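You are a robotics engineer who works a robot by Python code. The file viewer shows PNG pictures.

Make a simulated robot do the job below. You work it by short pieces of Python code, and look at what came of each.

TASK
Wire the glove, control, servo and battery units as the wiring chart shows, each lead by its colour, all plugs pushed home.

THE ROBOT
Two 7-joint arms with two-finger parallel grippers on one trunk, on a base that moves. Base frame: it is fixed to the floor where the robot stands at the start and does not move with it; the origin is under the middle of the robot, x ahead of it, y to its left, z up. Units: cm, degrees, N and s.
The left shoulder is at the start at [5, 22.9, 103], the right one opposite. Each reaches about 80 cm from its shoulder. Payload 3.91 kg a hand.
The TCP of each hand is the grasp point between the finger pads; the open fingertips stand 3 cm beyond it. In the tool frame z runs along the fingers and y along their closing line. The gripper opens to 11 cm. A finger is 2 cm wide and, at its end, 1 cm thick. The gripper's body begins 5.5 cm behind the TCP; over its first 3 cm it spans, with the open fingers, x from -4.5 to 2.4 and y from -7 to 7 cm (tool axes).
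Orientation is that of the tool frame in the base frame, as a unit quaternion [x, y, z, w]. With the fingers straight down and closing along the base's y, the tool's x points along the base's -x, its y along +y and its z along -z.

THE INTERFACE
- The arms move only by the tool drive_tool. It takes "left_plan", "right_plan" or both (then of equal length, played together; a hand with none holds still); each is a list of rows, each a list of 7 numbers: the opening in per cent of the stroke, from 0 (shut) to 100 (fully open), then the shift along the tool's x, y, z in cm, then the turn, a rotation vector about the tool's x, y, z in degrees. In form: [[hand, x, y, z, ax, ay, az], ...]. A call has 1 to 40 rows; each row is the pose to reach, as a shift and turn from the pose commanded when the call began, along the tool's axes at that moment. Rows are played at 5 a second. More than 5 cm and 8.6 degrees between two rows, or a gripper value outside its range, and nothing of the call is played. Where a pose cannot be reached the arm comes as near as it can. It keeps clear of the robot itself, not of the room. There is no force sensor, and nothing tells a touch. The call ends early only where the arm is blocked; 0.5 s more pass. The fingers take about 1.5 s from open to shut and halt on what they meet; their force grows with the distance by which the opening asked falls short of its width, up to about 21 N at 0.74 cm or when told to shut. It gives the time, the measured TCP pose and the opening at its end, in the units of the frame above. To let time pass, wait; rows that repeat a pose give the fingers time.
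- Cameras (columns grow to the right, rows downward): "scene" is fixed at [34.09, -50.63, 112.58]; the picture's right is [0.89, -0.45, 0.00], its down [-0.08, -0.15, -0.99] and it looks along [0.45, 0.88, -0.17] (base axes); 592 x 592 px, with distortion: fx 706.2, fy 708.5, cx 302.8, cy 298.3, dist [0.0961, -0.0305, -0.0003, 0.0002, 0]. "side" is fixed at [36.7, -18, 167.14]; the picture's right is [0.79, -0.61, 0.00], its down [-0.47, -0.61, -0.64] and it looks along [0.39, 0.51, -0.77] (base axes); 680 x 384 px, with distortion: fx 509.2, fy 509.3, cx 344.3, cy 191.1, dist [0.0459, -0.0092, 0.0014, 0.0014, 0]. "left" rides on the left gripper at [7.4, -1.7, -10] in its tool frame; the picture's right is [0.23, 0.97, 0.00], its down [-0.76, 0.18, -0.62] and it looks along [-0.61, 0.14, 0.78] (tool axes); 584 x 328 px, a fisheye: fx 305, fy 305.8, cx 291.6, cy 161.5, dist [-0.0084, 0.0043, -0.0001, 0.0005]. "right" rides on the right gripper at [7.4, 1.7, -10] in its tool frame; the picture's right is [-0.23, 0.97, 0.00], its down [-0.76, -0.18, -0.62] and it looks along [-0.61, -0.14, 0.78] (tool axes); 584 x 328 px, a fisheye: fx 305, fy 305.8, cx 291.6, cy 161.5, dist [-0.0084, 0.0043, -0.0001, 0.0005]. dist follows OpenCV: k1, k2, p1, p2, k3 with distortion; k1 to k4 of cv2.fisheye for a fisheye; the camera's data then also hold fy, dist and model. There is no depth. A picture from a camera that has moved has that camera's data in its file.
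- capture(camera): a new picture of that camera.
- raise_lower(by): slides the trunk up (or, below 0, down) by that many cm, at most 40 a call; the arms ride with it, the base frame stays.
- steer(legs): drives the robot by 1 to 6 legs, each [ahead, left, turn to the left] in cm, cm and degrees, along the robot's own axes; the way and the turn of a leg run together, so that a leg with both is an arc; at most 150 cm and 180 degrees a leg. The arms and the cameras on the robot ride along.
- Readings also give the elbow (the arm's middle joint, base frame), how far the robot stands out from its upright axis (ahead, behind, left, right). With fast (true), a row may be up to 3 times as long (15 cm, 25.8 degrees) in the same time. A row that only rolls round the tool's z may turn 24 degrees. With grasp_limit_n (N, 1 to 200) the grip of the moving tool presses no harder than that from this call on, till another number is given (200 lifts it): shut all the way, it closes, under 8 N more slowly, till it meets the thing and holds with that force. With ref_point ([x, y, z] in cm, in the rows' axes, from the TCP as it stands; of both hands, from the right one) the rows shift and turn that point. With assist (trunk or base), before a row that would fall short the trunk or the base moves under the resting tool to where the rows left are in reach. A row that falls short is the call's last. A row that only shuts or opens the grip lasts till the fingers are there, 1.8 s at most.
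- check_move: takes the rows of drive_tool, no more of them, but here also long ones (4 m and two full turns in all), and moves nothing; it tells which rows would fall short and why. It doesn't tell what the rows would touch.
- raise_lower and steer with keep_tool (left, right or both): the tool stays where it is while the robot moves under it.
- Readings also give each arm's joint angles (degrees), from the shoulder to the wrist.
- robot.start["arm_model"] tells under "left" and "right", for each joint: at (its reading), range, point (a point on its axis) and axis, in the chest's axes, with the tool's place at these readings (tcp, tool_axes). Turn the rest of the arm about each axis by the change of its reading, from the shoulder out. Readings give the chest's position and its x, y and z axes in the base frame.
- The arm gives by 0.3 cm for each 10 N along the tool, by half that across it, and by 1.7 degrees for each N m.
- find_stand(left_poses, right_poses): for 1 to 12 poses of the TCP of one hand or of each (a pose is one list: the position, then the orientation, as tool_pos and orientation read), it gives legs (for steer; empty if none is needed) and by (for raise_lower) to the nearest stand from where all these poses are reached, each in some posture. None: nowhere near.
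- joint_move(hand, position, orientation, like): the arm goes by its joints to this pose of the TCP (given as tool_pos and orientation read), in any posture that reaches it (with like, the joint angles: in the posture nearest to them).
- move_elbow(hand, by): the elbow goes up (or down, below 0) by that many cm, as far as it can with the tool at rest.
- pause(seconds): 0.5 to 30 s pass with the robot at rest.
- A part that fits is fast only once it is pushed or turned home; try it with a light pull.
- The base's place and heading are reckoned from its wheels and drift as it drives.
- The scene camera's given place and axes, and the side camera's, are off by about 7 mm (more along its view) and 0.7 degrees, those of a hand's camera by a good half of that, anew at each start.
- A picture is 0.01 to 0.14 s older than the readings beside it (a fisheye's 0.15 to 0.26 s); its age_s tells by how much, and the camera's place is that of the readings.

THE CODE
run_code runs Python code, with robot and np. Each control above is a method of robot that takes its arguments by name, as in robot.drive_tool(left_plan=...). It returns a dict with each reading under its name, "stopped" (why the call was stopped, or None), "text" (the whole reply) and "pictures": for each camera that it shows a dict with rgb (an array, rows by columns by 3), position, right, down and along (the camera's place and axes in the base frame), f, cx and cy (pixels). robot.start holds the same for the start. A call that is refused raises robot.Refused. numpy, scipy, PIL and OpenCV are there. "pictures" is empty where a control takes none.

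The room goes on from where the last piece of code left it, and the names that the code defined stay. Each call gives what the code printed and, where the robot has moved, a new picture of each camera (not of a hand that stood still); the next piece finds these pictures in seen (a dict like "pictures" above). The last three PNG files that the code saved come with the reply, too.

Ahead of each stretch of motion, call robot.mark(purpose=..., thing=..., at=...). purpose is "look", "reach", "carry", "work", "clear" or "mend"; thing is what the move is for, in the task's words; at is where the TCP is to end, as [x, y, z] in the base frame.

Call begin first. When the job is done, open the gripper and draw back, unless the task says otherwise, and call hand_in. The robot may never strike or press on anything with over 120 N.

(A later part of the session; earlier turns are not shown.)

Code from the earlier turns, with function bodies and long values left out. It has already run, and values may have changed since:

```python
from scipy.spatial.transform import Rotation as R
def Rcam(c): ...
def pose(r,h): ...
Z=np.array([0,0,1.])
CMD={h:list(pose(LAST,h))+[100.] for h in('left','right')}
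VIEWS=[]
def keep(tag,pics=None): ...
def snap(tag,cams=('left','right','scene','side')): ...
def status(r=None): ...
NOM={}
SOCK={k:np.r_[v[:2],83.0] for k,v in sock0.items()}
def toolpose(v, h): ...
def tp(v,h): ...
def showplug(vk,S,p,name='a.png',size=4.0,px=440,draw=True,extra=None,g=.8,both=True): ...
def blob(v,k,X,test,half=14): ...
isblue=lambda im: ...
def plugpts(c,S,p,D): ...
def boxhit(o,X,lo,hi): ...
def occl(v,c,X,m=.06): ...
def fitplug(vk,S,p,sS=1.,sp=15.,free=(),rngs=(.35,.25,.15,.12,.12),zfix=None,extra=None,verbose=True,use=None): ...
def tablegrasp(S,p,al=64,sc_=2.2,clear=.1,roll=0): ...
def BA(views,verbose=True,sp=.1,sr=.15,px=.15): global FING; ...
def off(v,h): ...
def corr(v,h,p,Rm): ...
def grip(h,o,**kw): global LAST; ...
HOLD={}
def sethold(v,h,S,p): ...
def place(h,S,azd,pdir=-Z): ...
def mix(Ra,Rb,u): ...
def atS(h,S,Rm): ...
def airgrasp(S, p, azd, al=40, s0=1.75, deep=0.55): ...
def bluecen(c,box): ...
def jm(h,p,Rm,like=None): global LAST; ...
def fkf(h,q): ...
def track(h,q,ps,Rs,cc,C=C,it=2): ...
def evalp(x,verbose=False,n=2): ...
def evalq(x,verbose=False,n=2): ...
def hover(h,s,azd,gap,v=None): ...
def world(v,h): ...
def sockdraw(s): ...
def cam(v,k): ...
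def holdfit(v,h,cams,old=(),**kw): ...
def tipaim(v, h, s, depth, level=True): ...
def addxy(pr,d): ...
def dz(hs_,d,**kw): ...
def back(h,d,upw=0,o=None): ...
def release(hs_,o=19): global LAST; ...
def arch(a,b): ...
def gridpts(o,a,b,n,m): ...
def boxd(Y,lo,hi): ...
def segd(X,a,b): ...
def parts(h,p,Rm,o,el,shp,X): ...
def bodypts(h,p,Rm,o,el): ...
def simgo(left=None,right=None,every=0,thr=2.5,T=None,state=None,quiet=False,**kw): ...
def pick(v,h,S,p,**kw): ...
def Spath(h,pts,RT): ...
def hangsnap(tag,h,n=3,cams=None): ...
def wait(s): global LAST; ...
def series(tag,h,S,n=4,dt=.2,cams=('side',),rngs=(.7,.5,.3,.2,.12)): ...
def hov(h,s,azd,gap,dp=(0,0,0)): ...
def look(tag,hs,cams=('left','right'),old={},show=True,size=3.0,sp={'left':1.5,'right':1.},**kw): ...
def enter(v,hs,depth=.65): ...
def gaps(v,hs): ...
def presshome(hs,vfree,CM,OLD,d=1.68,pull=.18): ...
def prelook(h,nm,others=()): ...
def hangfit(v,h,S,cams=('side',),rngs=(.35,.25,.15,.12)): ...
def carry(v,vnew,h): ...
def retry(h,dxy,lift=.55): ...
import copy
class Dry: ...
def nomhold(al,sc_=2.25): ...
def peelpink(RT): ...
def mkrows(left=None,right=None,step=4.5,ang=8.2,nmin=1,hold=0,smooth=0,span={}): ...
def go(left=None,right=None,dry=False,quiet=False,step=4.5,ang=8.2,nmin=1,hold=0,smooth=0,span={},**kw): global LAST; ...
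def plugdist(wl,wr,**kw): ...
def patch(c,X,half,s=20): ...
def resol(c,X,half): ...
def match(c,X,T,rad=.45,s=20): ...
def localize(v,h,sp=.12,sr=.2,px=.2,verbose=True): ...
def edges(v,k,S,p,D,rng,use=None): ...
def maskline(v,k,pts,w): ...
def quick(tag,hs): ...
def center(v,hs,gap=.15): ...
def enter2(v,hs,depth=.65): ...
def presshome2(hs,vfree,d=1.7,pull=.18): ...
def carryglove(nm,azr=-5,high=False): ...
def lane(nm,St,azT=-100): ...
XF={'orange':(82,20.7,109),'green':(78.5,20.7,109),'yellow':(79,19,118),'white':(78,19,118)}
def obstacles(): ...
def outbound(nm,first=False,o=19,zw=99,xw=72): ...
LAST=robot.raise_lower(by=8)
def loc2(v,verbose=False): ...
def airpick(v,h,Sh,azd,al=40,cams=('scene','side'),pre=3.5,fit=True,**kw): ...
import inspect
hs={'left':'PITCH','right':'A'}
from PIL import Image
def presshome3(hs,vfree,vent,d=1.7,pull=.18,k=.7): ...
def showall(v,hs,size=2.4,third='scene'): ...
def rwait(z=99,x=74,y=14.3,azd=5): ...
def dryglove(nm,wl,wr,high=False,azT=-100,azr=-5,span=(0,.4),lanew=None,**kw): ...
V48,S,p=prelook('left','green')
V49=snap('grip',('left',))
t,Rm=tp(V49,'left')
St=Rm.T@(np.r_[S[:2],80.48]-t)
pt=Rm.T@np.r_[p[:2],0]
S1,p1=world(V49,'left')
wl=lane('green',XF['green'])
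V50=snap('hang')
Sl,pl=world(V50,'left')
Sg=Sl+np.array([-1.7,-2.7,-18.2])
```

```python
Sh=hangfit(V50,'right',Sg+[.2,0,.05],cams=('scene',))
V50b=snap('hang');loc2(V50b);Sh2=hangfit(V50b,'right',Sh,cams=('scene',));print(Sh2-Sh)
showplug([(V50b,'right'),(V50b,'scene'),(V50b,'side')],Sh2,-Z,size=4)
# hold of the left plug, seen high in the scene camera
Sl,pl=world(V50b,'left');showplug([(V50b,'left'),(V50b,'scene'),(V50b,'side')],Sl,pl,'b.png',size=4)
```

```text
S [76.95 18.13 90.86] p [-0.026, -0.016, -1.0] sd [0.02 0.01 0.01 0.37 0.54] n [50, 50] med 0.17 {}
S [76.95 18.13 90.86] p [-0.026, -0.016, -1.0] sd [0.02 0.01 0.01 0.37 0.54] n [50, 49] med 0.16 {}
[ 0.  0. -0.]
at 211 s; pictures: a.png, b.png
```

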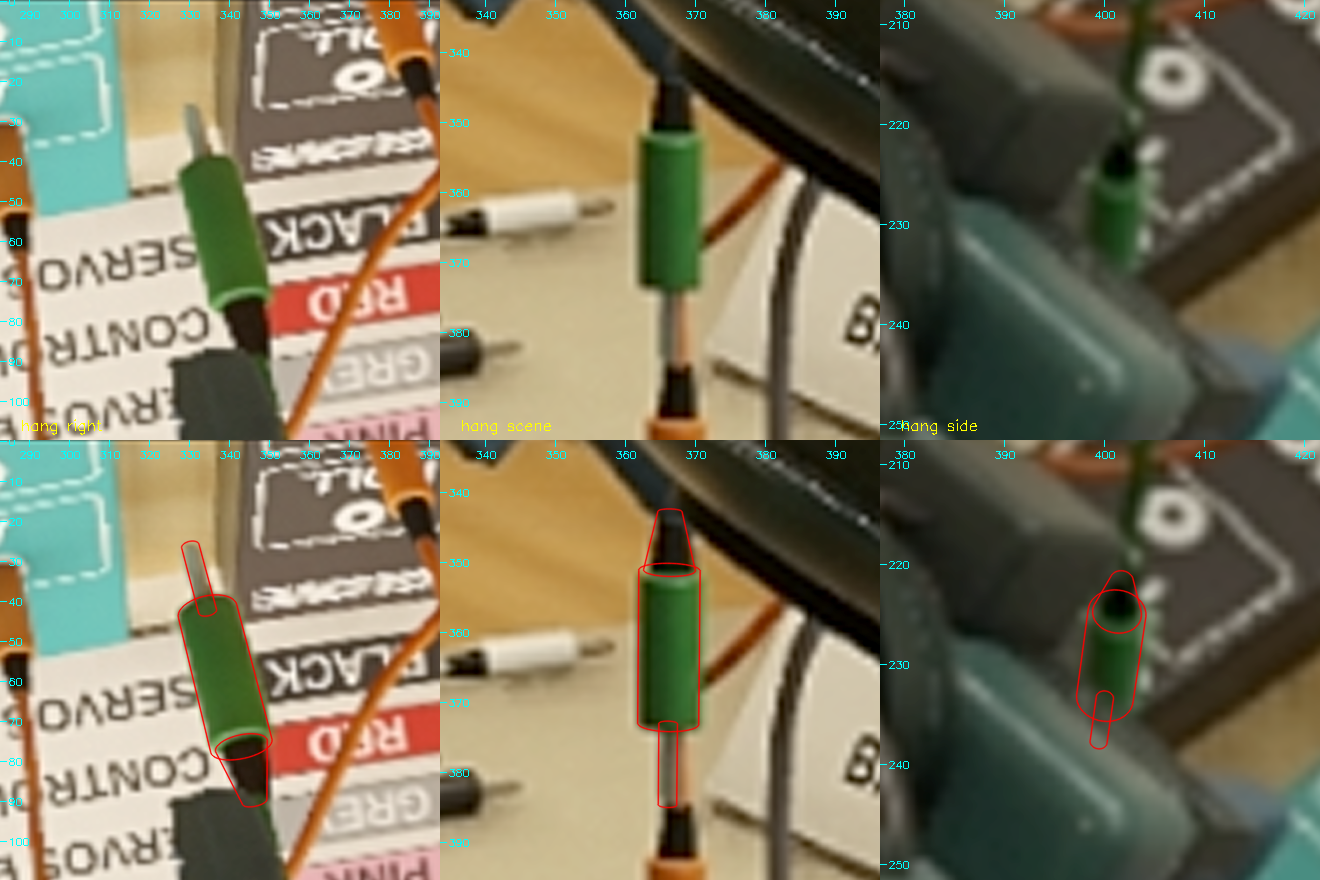

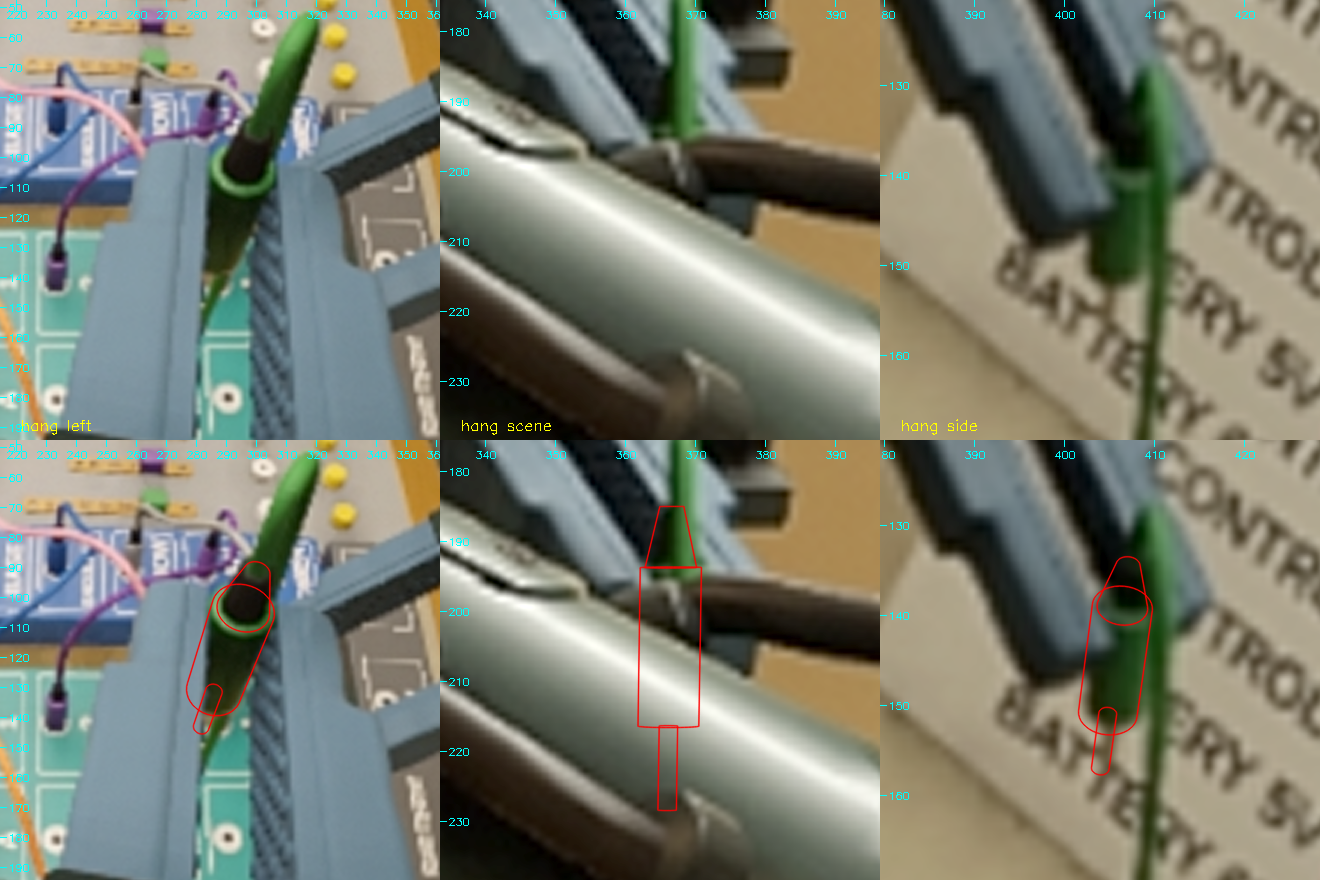

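```python
robot.mark(purpose='reach',thing='green lead, hanging plug',at=[float(x) for x in airgrasp(Sh2,-Z,0)[0]])
V51=airpick(V50b,'right',Sh2,0,cams=())
```

```text
right 7 rows; margins [114.  55.  71.   3. 144.   9.  86.] maxerr 0.00 end [  49.   32.  -74.  125.   17. -101.   83.] [ 62. -11. 104.] 
     near: {}
     hand-hand (6.2, 7.0)
open 0.93
left loc n 0 + 13 d [-0.09  0.    0.01 -0.05  0.09  0.04] med 0.04 act-cmd [-0.01  0.24 -0.04] [ 0.31  0.11 -0.  ]
right loc n 1 + 27 d [-0.04 -0.02 -0.1   0.02 -0.05 -0.06] med 0.04 act-cmd [ 0.03  0.   -0.04] [ 0.07 -0.17 -0.01]
expected (array([1.2 , 0.  , 3.77]), array([0.65, 0.  , 0.76]))
at 214 s; pictures: scene, right, side, a.png
```

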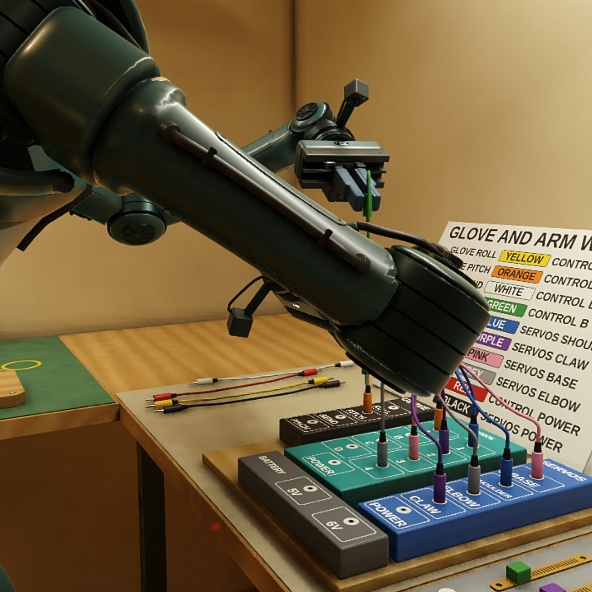

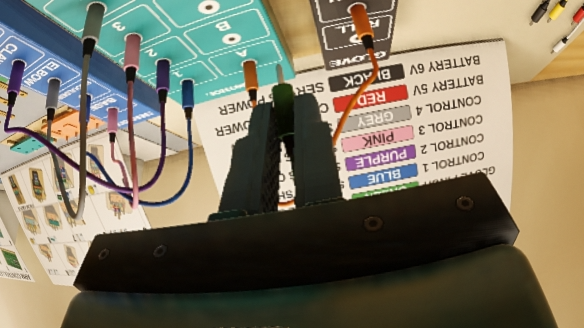

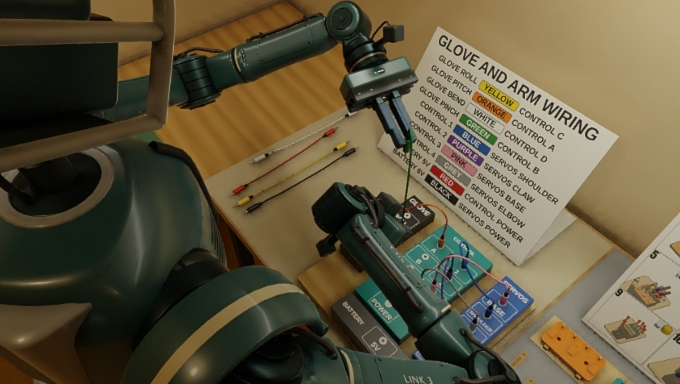

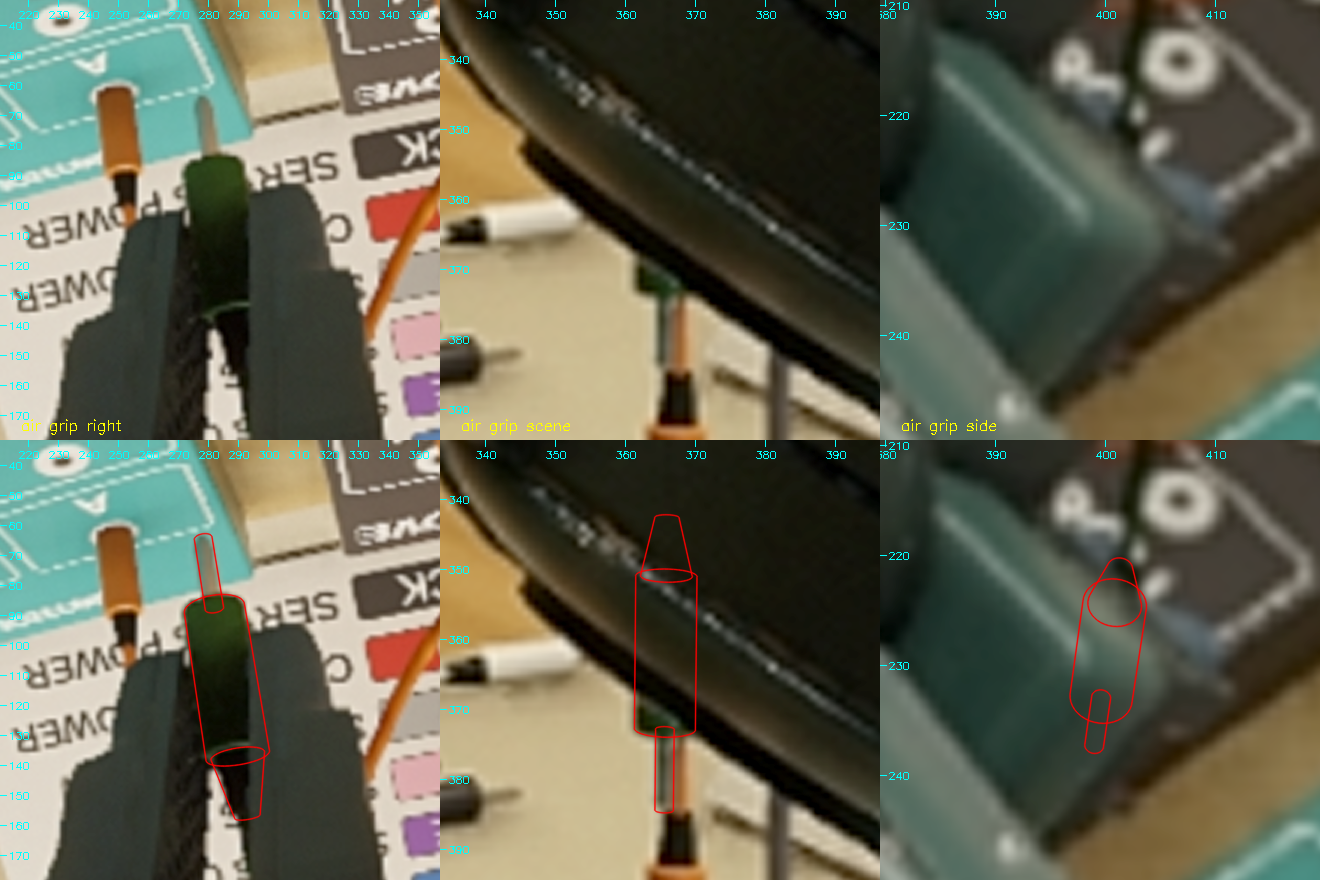

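```python
H0={h:HOLD[h] for h in HOLD}
wl,wr=carryglove('green');wl=[(np.array([77.,27.,106.5]),mix(CMD['left'][1],wl[0][1],.4),0)]+wl
simgo(wl,wr,step=3.2,hold=1);plugdist(wl,wr,step=3.2)
```

```text
left 10 rows; margins [99. 39. 93. 42. 54. 39. 46.] maxerr 0.00 end [ 33.  27. -54.  90. 100. -57. 110.] [48. 61. 98.] 
     near: {'finger/units': (2.4, 10.0)}
right 10 rows; margins [112.  55.  73.  19. 147.  14.  87.] maxerr 0.00 end [ 46.  37. -74. 116.  13. -90.  84.] [ 61. -14. 103.] 
     near: {'palm/grey': (1.7, 10.0)}
     hand-hand (2.9, 7.5)
plug distance [18.3, 17.6, 16.7, 15.8, 15.2, 14.9, 14.3, 13.4, 12.6, 12.3, 12.3]
at 214 s; pictures: none, as the robot has not moved
```

```python
robot.mark(purpose='carry',thing='green lead, to PINCH and B',at=[float(x) for x in wl[-1][0]])
go(wl,wr,step=3.2,hold=1)
hs={'left':'PINCH','right':'B'}
V51['use_scene']=('tip',)
CM={'left':('left','scene'),'right':('right',)};OLD={}
V52=snap('hover');loc2(V52,True)
for h,s in hs.items():
    S,p=world(V52,h);print(h,S+1.4*p-SOCK[s])
showall(V52,hs,3)
```

```text
STOPPED time_s: 216.8
left_tool_pos: [72.65, 26.49, 88.53]
left_orientation: [-0.598, 0.599, -0.376, -0.376]
left_opening: 1.01
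left_joint angles: [32.7, 27.0, -52.7, 89.7, 99.5, -57.6, 109.4]
left_elbow: [48.0, 60.82, 97.71]
right_tool_pos: [79.18, 15.09, 88.83]
right_orientation: [0.025, 0.939, -0.021, 0.342]
right_opening: 0.94
right_joint angles: [45.7, 35.9, -74.9, 115.2, 13.0, -89.7, 83.1]
right_elbow: [61.07, -13.37, 103.38]
left joints allow a turn about the tool's z of: [280.0, -60.0]
right joints allow a turn about the tool's z of: [140.0, -310.0]
trunk travel left (down, up): [-42.9, 7.4]
robot x, y, heading: [31.65, 22.4, 7.7]
stands out: [49.1, 29.5, 43.0, 45.9]
chest position: [31.55, 22.75, 121.0]
chest axes: [[0.9911, 0.1329, -0.0004], [-0.1329, 0.9911, -0.0004], [0.0003, 0.0004, 1.0]]
stopped in row 11 (right hand): the arm was blocked; the commanded pose is now the measured one
Traceback (most recent call last):
  File "code103", line 2, in <module>
    go(wl,wr,step=3.2,hold=1)
    ~~^^^^^^^^^^^^^^^^^^^^^^^
  File "code68", line 33, in go
    if r['stopped']: print('STOPPED',r['text']);raise RuntimeError('stopped')
                                                ^^^^^^^^^^^^^^^^^^^^^^^^^^^^^
RuntimeError: stopped
at 217 s; pictures: scene, right, left, side
```

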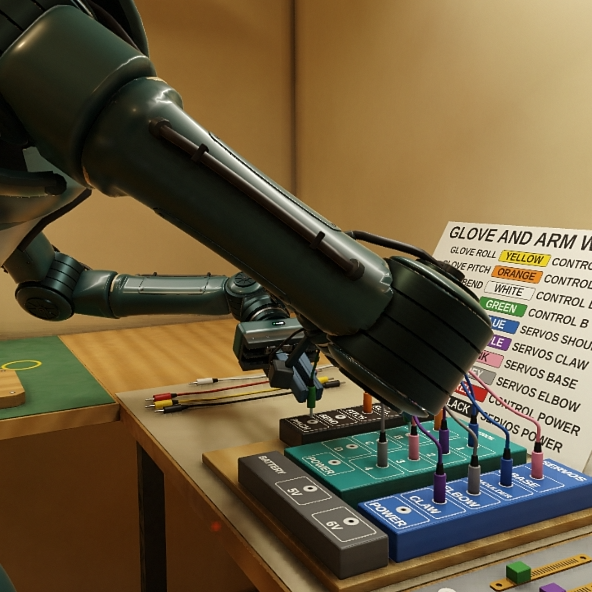

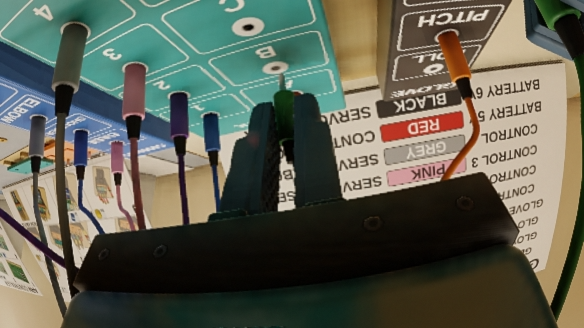

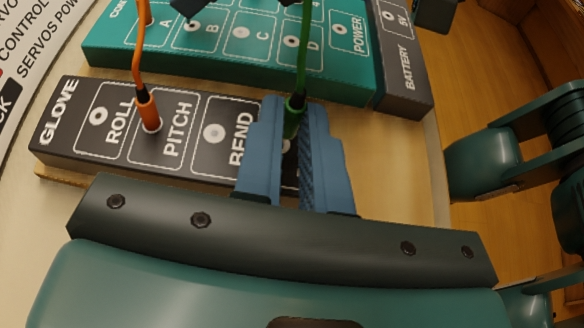

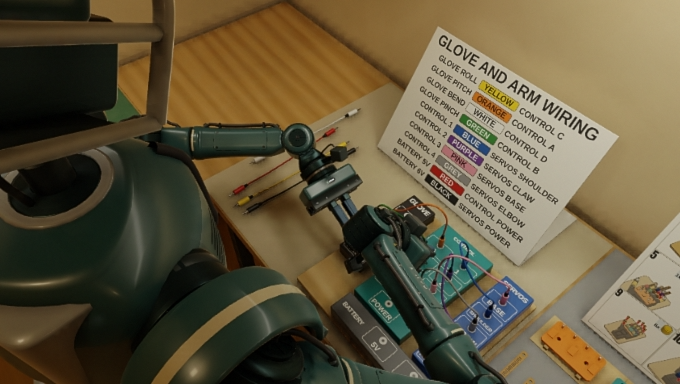

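```python
print('aimed',CMD['left'][0],CMD['right'][0]);status()
AIM=copy.deepcopy(CMD)
hs={'left':'PINCH','right':'B'}
V52=snap('hover');loc2(V52,True)
for h,s in hs.items():
    S,p=world(V52,h);print(h,S+1.4*p-SOCK[s],p)
showall(V52,hs,3)
Image.fromarray(V52['scene']['rgb'][230:500,230:520]).resize((1160,1080),Image.BICUBIC).save('c.png')
```

```text
aimed [72.65 26.37 88.55] [79.33 14.68 89.4 ]
left tcp [72.65 26.49 88.53] err [-0.    0.12 -0.02] rot [-0.28 -0.04 -0.07] open 1.01 q [ 33  27 -53  90 100 -58 109] elb [48. 61. 98.]
right tcp [79.18 15.09 88.83] err [-0.15  0.41 -0.57] rot [-1.26  0.29  1.48] open 0.94 q [ 46  36 -75 115  13 -90  83] elb [ 61. -13. 103.]
t 216.8 chest [31.55, 22.75, 121.0] stopped stopped in row 11 (right hand): the arm was blocked; the commanded pose is now the measured one
left loc n 4 + 28 d [-0.07  0.   -0.02 -0.06 -0.03 -0.1 ] med 0.04 act-cmd [-0.11  0.17 -0.08] [-0.36 -0.08 -0.18]
right loc n 3 + 19 d [-0.03 -0.18  0.07  0.19 -0.77  1.29] med 0.09 act-cmd [-0.19  0.25 -0.51] [-1.08 -0.51  2.74]
left [-0.11  0.15  0.34] [ 0.   -0.01 -1.  ]
right [-0.14  0.23 -0.09] [ 0.01 -0.02 -1.  ]
at 217 s; pictures: a.png, b.png, c.png
```

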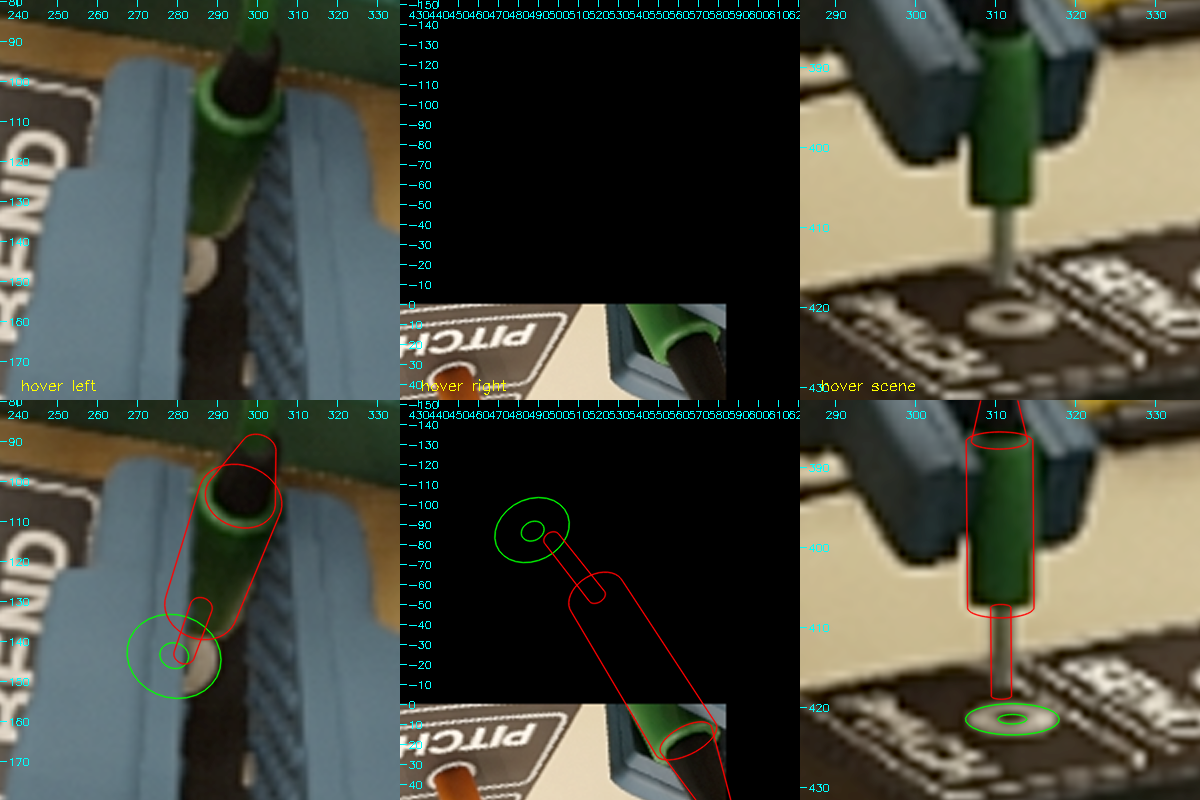

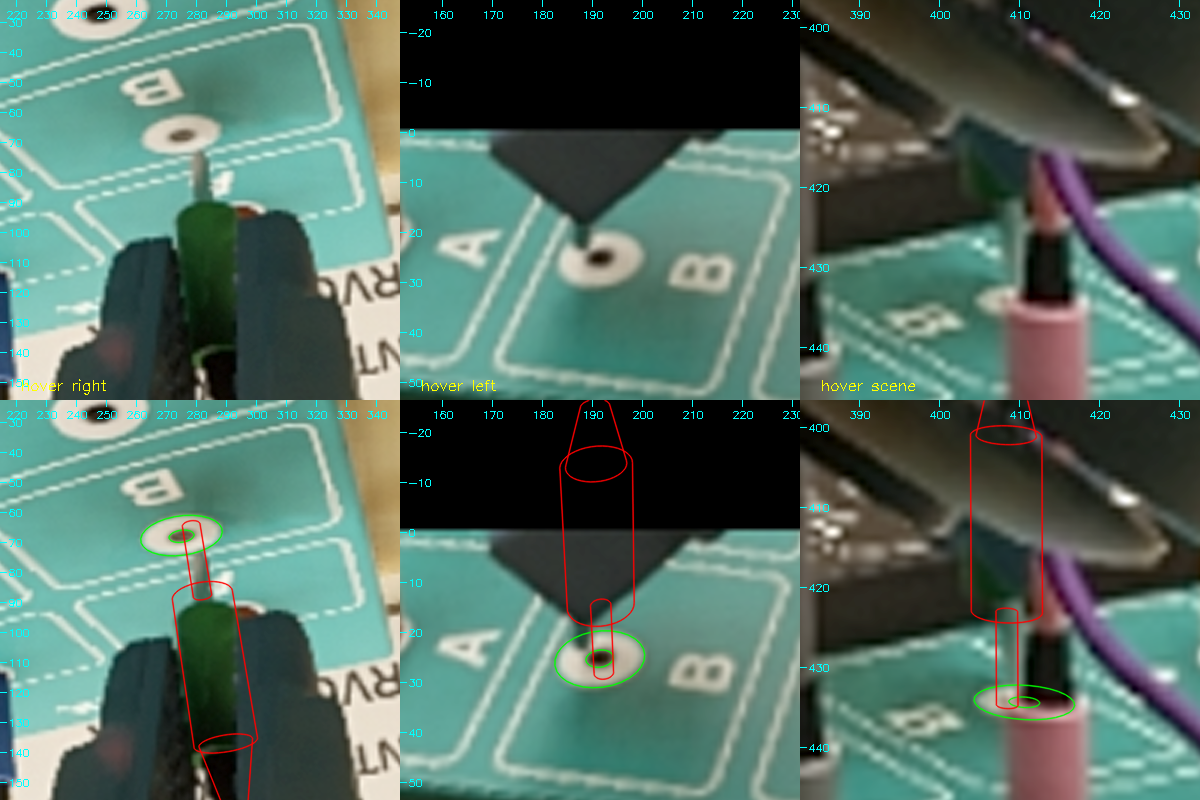

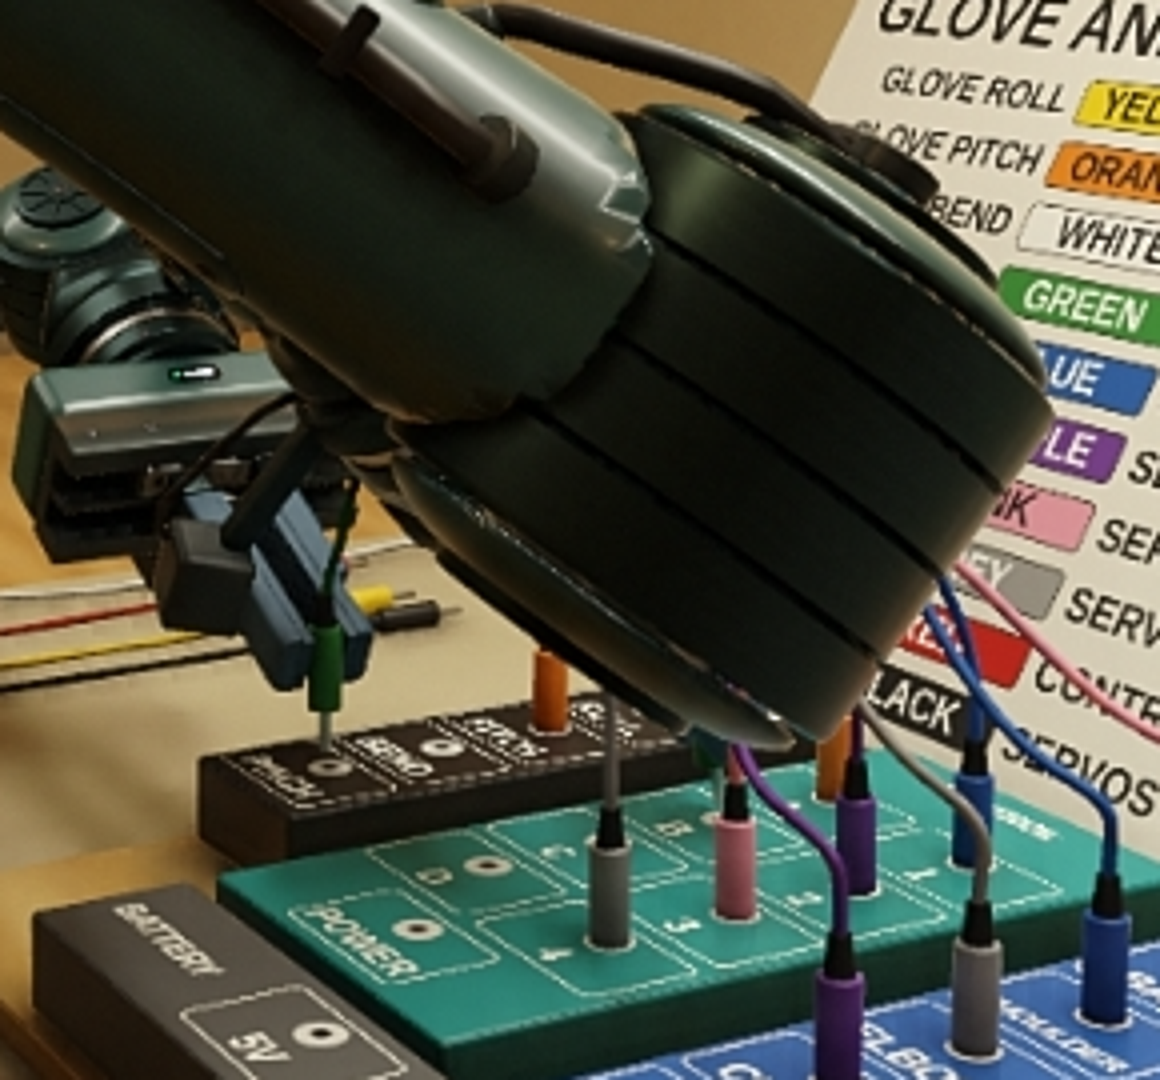

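```python
Image.fromarray(V52['side']['rgb'][160:300,300:470]).resize((1190,980),Image.BICUBIC).save('a.png')
def gam(a,g=.55): return (255*(a/255.)**g).astype(np.uint8)
Image.fromarray(gam(V52['right']['rgb'])).resize((1168,656),Image.BICUBIC).save('b.png')
Image.fromarray(gam(V52['side']['rgb'][180:270,335:445])).resize((1100,900),Image.BICUBIC).save('c.png')
```

```text
at 217 s; pictures: a.png, b.png, c.png
```

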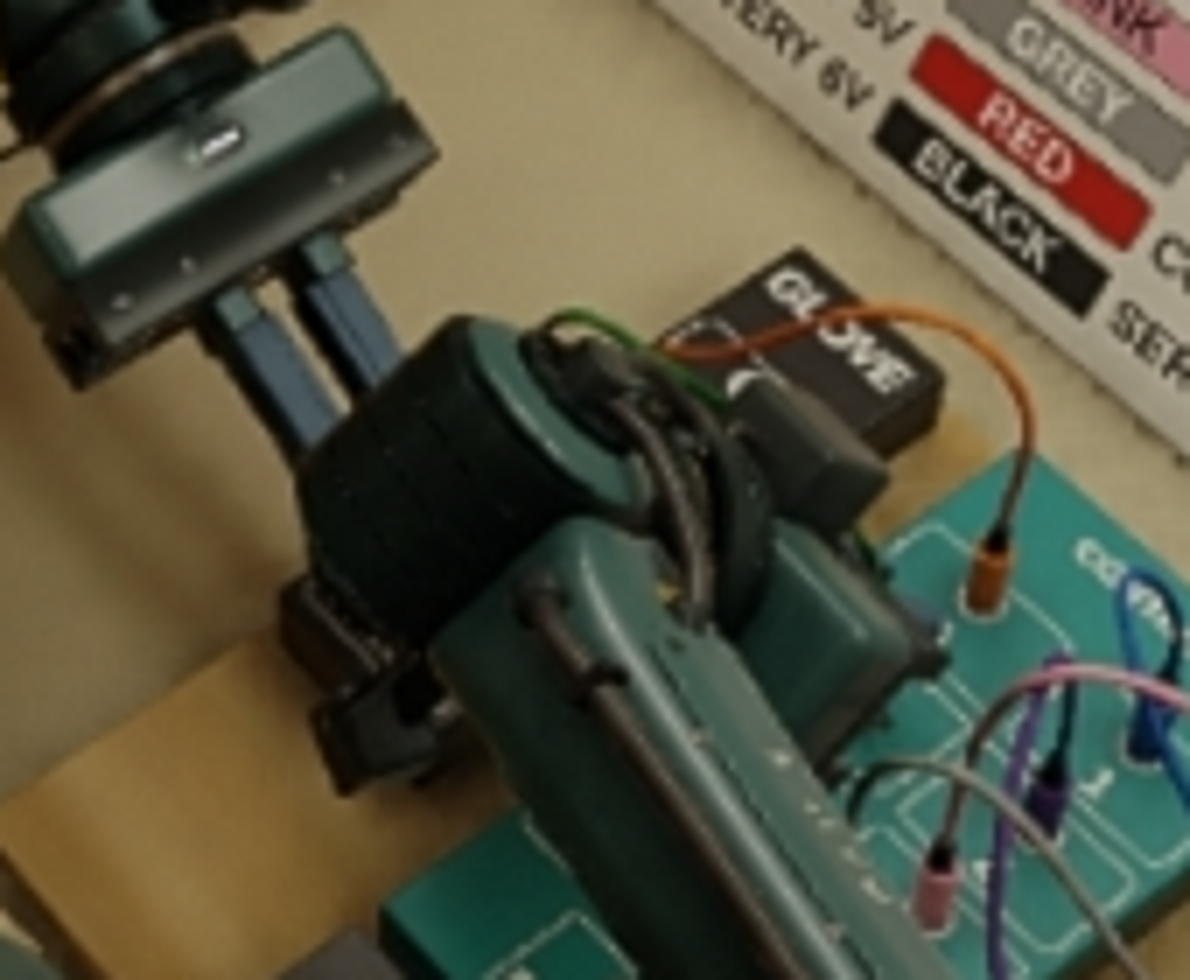

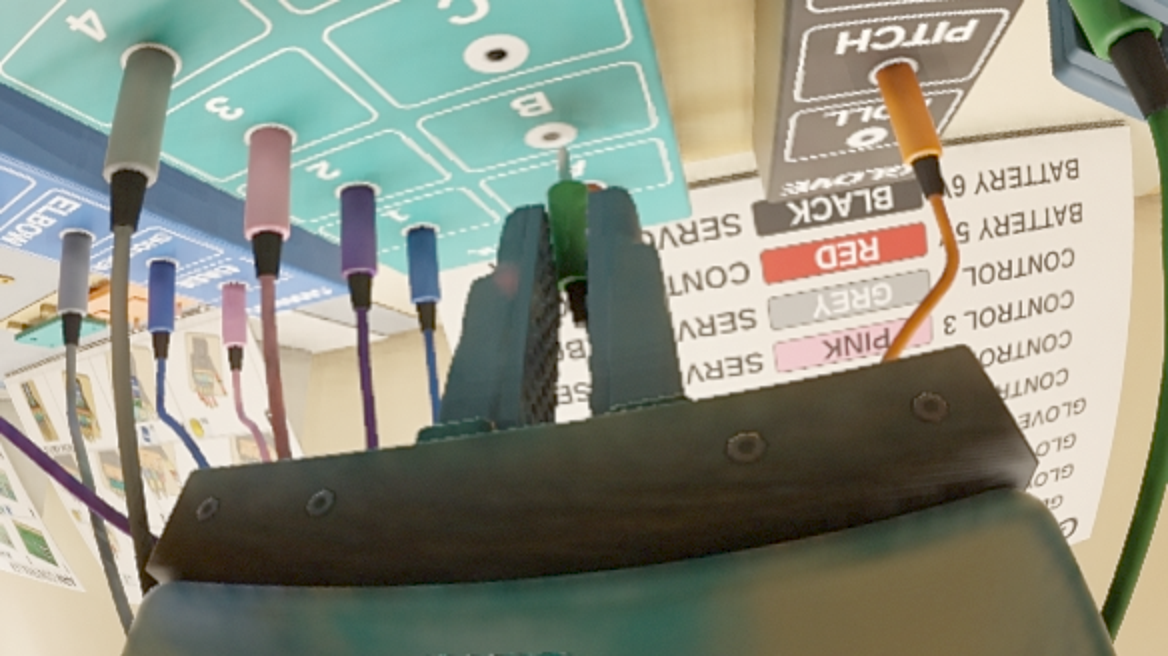

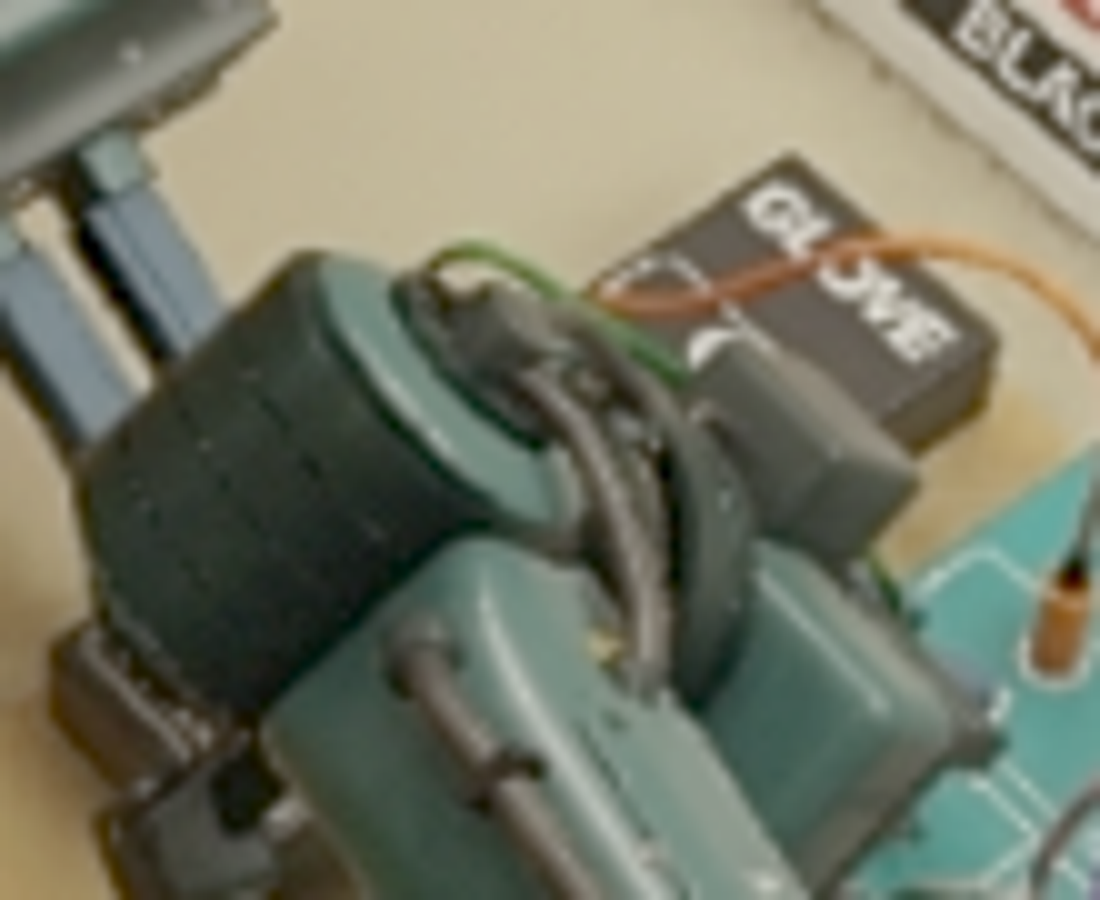

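```python
r=robot.capture(camera='right');print(r['text']);print([k for k in r])
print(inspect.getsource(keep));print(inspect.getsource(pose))
v=V52
for h in('left','right'):
    p1,R1=pose(v['r'],h);R2=Rcam(v[h]).T@NOM[h][1].T;p2=v[h]['position']-R2@NOM[h][0]
    print(h,p1,p2,np.degrees(R.from_matrix(R2@R1.T).as_rotvec()),tp(v,h)[0],np.degrees(R.from_matrix(tp(v,h)[1]@R1.T).as_rotvec()))
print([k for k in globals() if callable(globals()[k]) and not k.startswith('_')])
```

```text
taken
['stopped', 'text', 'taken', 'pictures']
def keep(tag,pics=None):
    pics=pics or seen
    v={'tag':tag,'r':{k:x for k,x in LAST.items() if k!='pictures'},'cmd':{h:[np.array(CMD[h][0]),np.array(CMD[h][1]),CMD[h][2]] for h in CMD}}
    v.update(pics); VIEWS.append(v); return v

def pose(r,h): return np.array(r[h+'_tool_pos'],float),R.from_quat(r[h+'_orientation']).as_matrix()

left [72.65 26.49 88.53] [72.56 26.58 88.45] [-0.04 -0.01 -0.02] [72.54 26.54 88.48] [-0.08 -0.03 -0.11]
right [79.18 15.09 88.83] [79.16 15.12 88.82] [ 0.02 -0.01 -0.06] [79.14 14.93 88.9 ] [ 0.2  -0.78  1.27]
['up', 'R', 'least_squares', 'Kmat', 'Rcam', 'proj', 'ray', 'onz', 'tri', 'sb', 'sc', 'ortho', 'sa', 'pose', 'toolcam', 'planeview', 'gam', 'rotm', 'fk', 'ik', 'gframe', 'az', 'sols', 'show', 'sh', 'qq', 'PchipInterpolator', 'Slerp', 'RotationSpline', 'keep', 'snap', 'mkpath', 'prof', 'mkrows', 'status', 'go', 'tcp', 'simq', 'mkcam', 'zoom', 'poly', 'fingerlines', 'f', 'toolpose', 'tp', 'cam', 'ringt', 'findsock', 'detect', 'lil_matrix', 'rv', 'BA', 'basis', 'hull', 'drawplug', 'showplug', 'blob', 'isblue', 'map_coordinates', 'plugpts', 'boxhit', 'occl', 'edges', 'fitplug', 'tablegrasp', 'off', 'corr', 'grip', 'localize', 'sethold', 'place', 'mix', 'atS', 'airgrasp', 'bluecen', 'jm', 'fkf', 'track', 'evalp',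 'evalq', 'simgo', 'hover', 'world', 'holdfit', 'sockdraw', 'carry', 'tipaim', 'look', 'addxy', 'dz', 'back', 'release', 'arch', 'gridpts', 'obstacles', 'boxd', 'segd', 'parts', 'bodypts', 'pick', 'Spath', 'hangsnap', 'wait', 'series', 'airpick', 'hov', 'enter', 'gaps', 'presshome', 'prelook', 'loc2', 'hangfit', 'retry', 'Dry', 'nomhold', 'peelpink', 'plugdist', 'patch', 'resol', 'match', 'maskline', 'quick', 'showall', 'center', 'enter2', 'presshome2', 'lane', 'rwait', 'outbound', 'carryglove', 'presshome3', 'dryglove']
at 217 s; pictures: none, as the robot has not moved
```

```python
for v in VIEWS[-22:]:
    for h in('left','right'):
        if 'tp_'+h in v and h in v:
            p1,R1=toolpose(v,h);t,Rm=tp(v,h);print(v['tag'],h,'flex',t-p1,np.degrees(R.from_matrix(Rm@R1.T).as_rotvec()),'read-cmd',p1-v['cmd'][h][0])
for i in range(2):
    localize(V52,'right',sp=1,sr=3)
for h,s in hs.items():
    S,p=world(V52,h);print(h,S+1.4*p-SOCK[s],p)
```

```text
air grip left flex [ 0.07 -0.05 -0.  ] [-0.04 -0.06  0.15] read-cmd [-0.04  0.13  0.03]
air grip right flex [ 0.06 -0.   -0.  ] [-0.   -0.06 -0.02] read-cmd [ 0.01  0.01 -0.25]
hover left flex [0.05 0.01 0.12] [-0.1  -0.05  0.13] read-cmd [-0.09 -0.07 -0.16]
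hover right flex [ 0.06 -0.01  0.18] [ 0.17 -0.06 -0.04] read-cmd [ 0.02 -0.2  -0.07]
centred left flex [-0.07 -0.01  0.15] [ 0.33 -0.4  -0.04] read-cmd [ 0.02 -0.03 -0.13]
centred right flex [ 0.04 -0.13  0.06] [ 0.11  0.   -0.02] read-cmd [ 0.03 -0.06  0.  ]
entered left flex [-0.03 -0.05  0.05] [-0.16 -0.15  0.1 ] read-cmd [-0.02  0.11  0.17]
entered right flex [-0.02 -0.03 -0.03] [ 0.11  0.01 -0.17] read-cmd [ 0.08 -0.09  0.2 ]
home left flex [ 0.02 -0.05  0.  ] [0.1  0.   0.03] read-cmd [-0.13  0.12  0.91]
home right flex [ 0.04 -0.04 -0.03] [-0.13  0.06 -0.23] read-cmd [ 0.03 -0.09  0.95]
pull left flex [ 0.03 -0.04  0.02] [-0.15 -0.08  0.08] read-cmd [-0.08  0.06 -0.17]
pull right flex [ 0.04 -0.04 -0.08] [ 0.12 -0.03  0.01] read-cmd [ 0.05 -0.04  0.  ]
pre orange left flex [ 0.04 -0.08  0.01] [-0.02  0.02  0.04] read-cmd [-0.05  0.36 -0.12]
pre orange right flex [-0.   -0.02  0.11] [-0.04 -0.04 -0.08] read-cmd [ 0.06  0.01 -0.3 ]
grip left flex [ 0.02 -0.02  0.04] [-0.03  0.01  0.02] read-cmd [-0.24  0.38 -0.08]
hang left flex [-0.04  0.02 -0.06] [0.06 0.07 0.02] read-cmd [ 0.01  0.22 -0.05]
hang right flex [-0.05 -0.01  0.12] [-0.03  0.02 -0.11] read-cmd [ 0.06  0.02 -0.26]
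air grip left flex [-0.03  0.02 -0.04] [ 0.07  0.06 -0.01] read-cmd [ 0.01  0.22 -0.05]
air grip right flex [-0.07  0.01 -0.04] [ 0.01 -0.04 -0.01] read-cmd [-0.03 -0.23 -0.07]
hover left flex [ 0.03  0.   -0.04] [-0.16  0.07 -0.08] read-cmd [-0.05  0.43  0.09]
hover right flex [-0.05  0.    0.03] [ 0.02 -0.05  0.01] read-cmd [ 0.09 -0.07  0.04]
centred left flex [0.05 0.23 0.07] [-0.16  0.05 -0.03] read-cmd [-0.16  0.31 -0.07]
centred right flex [0.05 0.02 0.08] [-0.05 -0.08  0.01] read-cmd [ 0.03 -0.02  0.07]
entered left flex [-0.01 -0.05  0.15] [-0.26 -0.05 -0.11] read-cmd [-0.15  0.46  0.18]
entered right flex [-0.03 -0.08  0.02] [-0.13 -0.04 -0.08] read-cmd [0.08 0.07 0.14]
home left flex [-0.04  0.02 -0.05] [ 0.04  0.03 -0.  ] read-cmd [-0.15  0.33  0.94]
home right flex [-0.04 -0.02  0.  ] [-0.02 -0.    0.  ] read-cmd [0.03 0.03 1.06]
pull left flex [ 0.01 -0.03 -0.09] [-0.32 -0.14 -0.03] read-cmd [-0.15  0.33 -0.05]
pull right flex [-0.06  0.05  0.05] [-0.07 -0.04 -0.07] read-cmd [ 0.08 -0.05 -0.06]
pre green left flex [0. 0. 0.] [0. 0. 0.] read-cmd [ 0.04  0.29 -0.11]
pre green right flex [-0.02 -0.06  0.06] [ 0.04 -0.07  0.08] read-cmd [-0.01 -0.03 -0.12]
grip left flex [0. 0. 0.] [0. 0. 0.] read-cmd [0.03 0.18 0.07]
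grip left flex [0. 0. 0.] [0. 0. 0.] read-cmd [-0.08  0.06  0.05]
hang left flex [-0.08  0.01 -0.02] [-0.03  0.04 -0.05] read-cmd [ 0.09  0.27 -0.04]
hang right flex [-0.02 -0.06  0.06] [ 0.04 -0.07  0.08] read-cmd [-0.01 -0.03 -0.12]
hang left flex [-0.08  0.01 -0.02] [-0.04  0.04 -0.05] read-cmd [ 0.09  0.27 -0.04]
hang right flex [-0.02 -0.06  0.06] [ 0.04 -0.07  0.08] read-cmd [-0.01 -0.03 -0.12]
air grip left flex [-0.09  0.    0.01] [-0.05  0.09  0.04] read-cmd [ 0.08  0.24 -0.05]
air grip right flex [-0.04 -0.02 -0.1 ] [ 0.02 -0.05 -0.06] read-cmd [0.07 0.03 0.07]
hover left flex [-0.07  0.   -0.02] [-0.06 -0.03 -0.1 ] read-cmd [-0.04  0.17 -0.06]
hover right flex [-0.03 -0.18  0.07] [ 0.19 -0.77  1.29] read-cmd [-0.16  0.42 -0.58]
right loc n 3 + 19 d [-0.04 -0.18  0.07  0.18 -0.84  1.32] med 0.08 act-cmd [-0.2   0.25 -0.51] [-1.08 -0.58  2.76]
right loc n 3 + 19 d [-0.04 -0.18  0.07  0.18 -0.84  1.32] med 0.08 act-cmd [-0.2   0.25 -0.51] [-1.08 -0.58  2.76]
left [-0.11  0.15  0.34] [ 0.   -0.01 -1.  ]
right [-0.14  0.22 -0.09] [ 0.01 -0.02 -1.  ]
at 217 s; pictures: none, as the robot has not moved
```

```python
RS=dict(LAST)
wait(.5);status()
V53=snap('hover');loc2(V53,True)
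for h,s in hs.items():
    S,p=world(V53,h);print(h,S+1.4*p-SOCK[s],p)
showall(V53,hs,3)
Image.fromarray(gam(V53['side']['rgb'][180:270,335:445])).resize((1100,900),Image.BICUBIC).save('c.png')
```

```text
left tcp [72.62 26.47 88.53] err [-0.03  0.1  -0.02] rot [-0.13  0.03 -0.11] open 1.01 q [ 33  27 -53  90 100 -58 110] elb [48. 61. 98.]
right tcp [79.16 15.1  88.88] err [-0.17  0.42 -0.52] rot [-1.43  0.29  0.93] open 0.93 q [ 46  35 -75 115  13 -90  83] elb [ 61. -13. 103.]
t 217.3 chest [31.52, 22.7, 121.0] stopped None
left loc n 4 + 26 d [-0.02  0.07 -0.04 -0.14 -0.02 -0.03] med 0.04 act-cmd [-0.09  0.23 -0.1 ] [-0.33 -0.01 -0.14]
right loc n 2 + 26 d [-0.04 -0.    0.02  0.01 -0.08 -0.08] med 0.05 act-cmd [-0.24  0.41 -0.55] [-1.46  0.22  0.8 ]
left [-0.1   0.2   0.31] [ 0.   -0.01 -1.  ]
right [-0.25  0.3  -0.15] [-0.   -0.03 -1.  ]
at 217 s; pictures: scene, side, a.png, b.png, c.png
```

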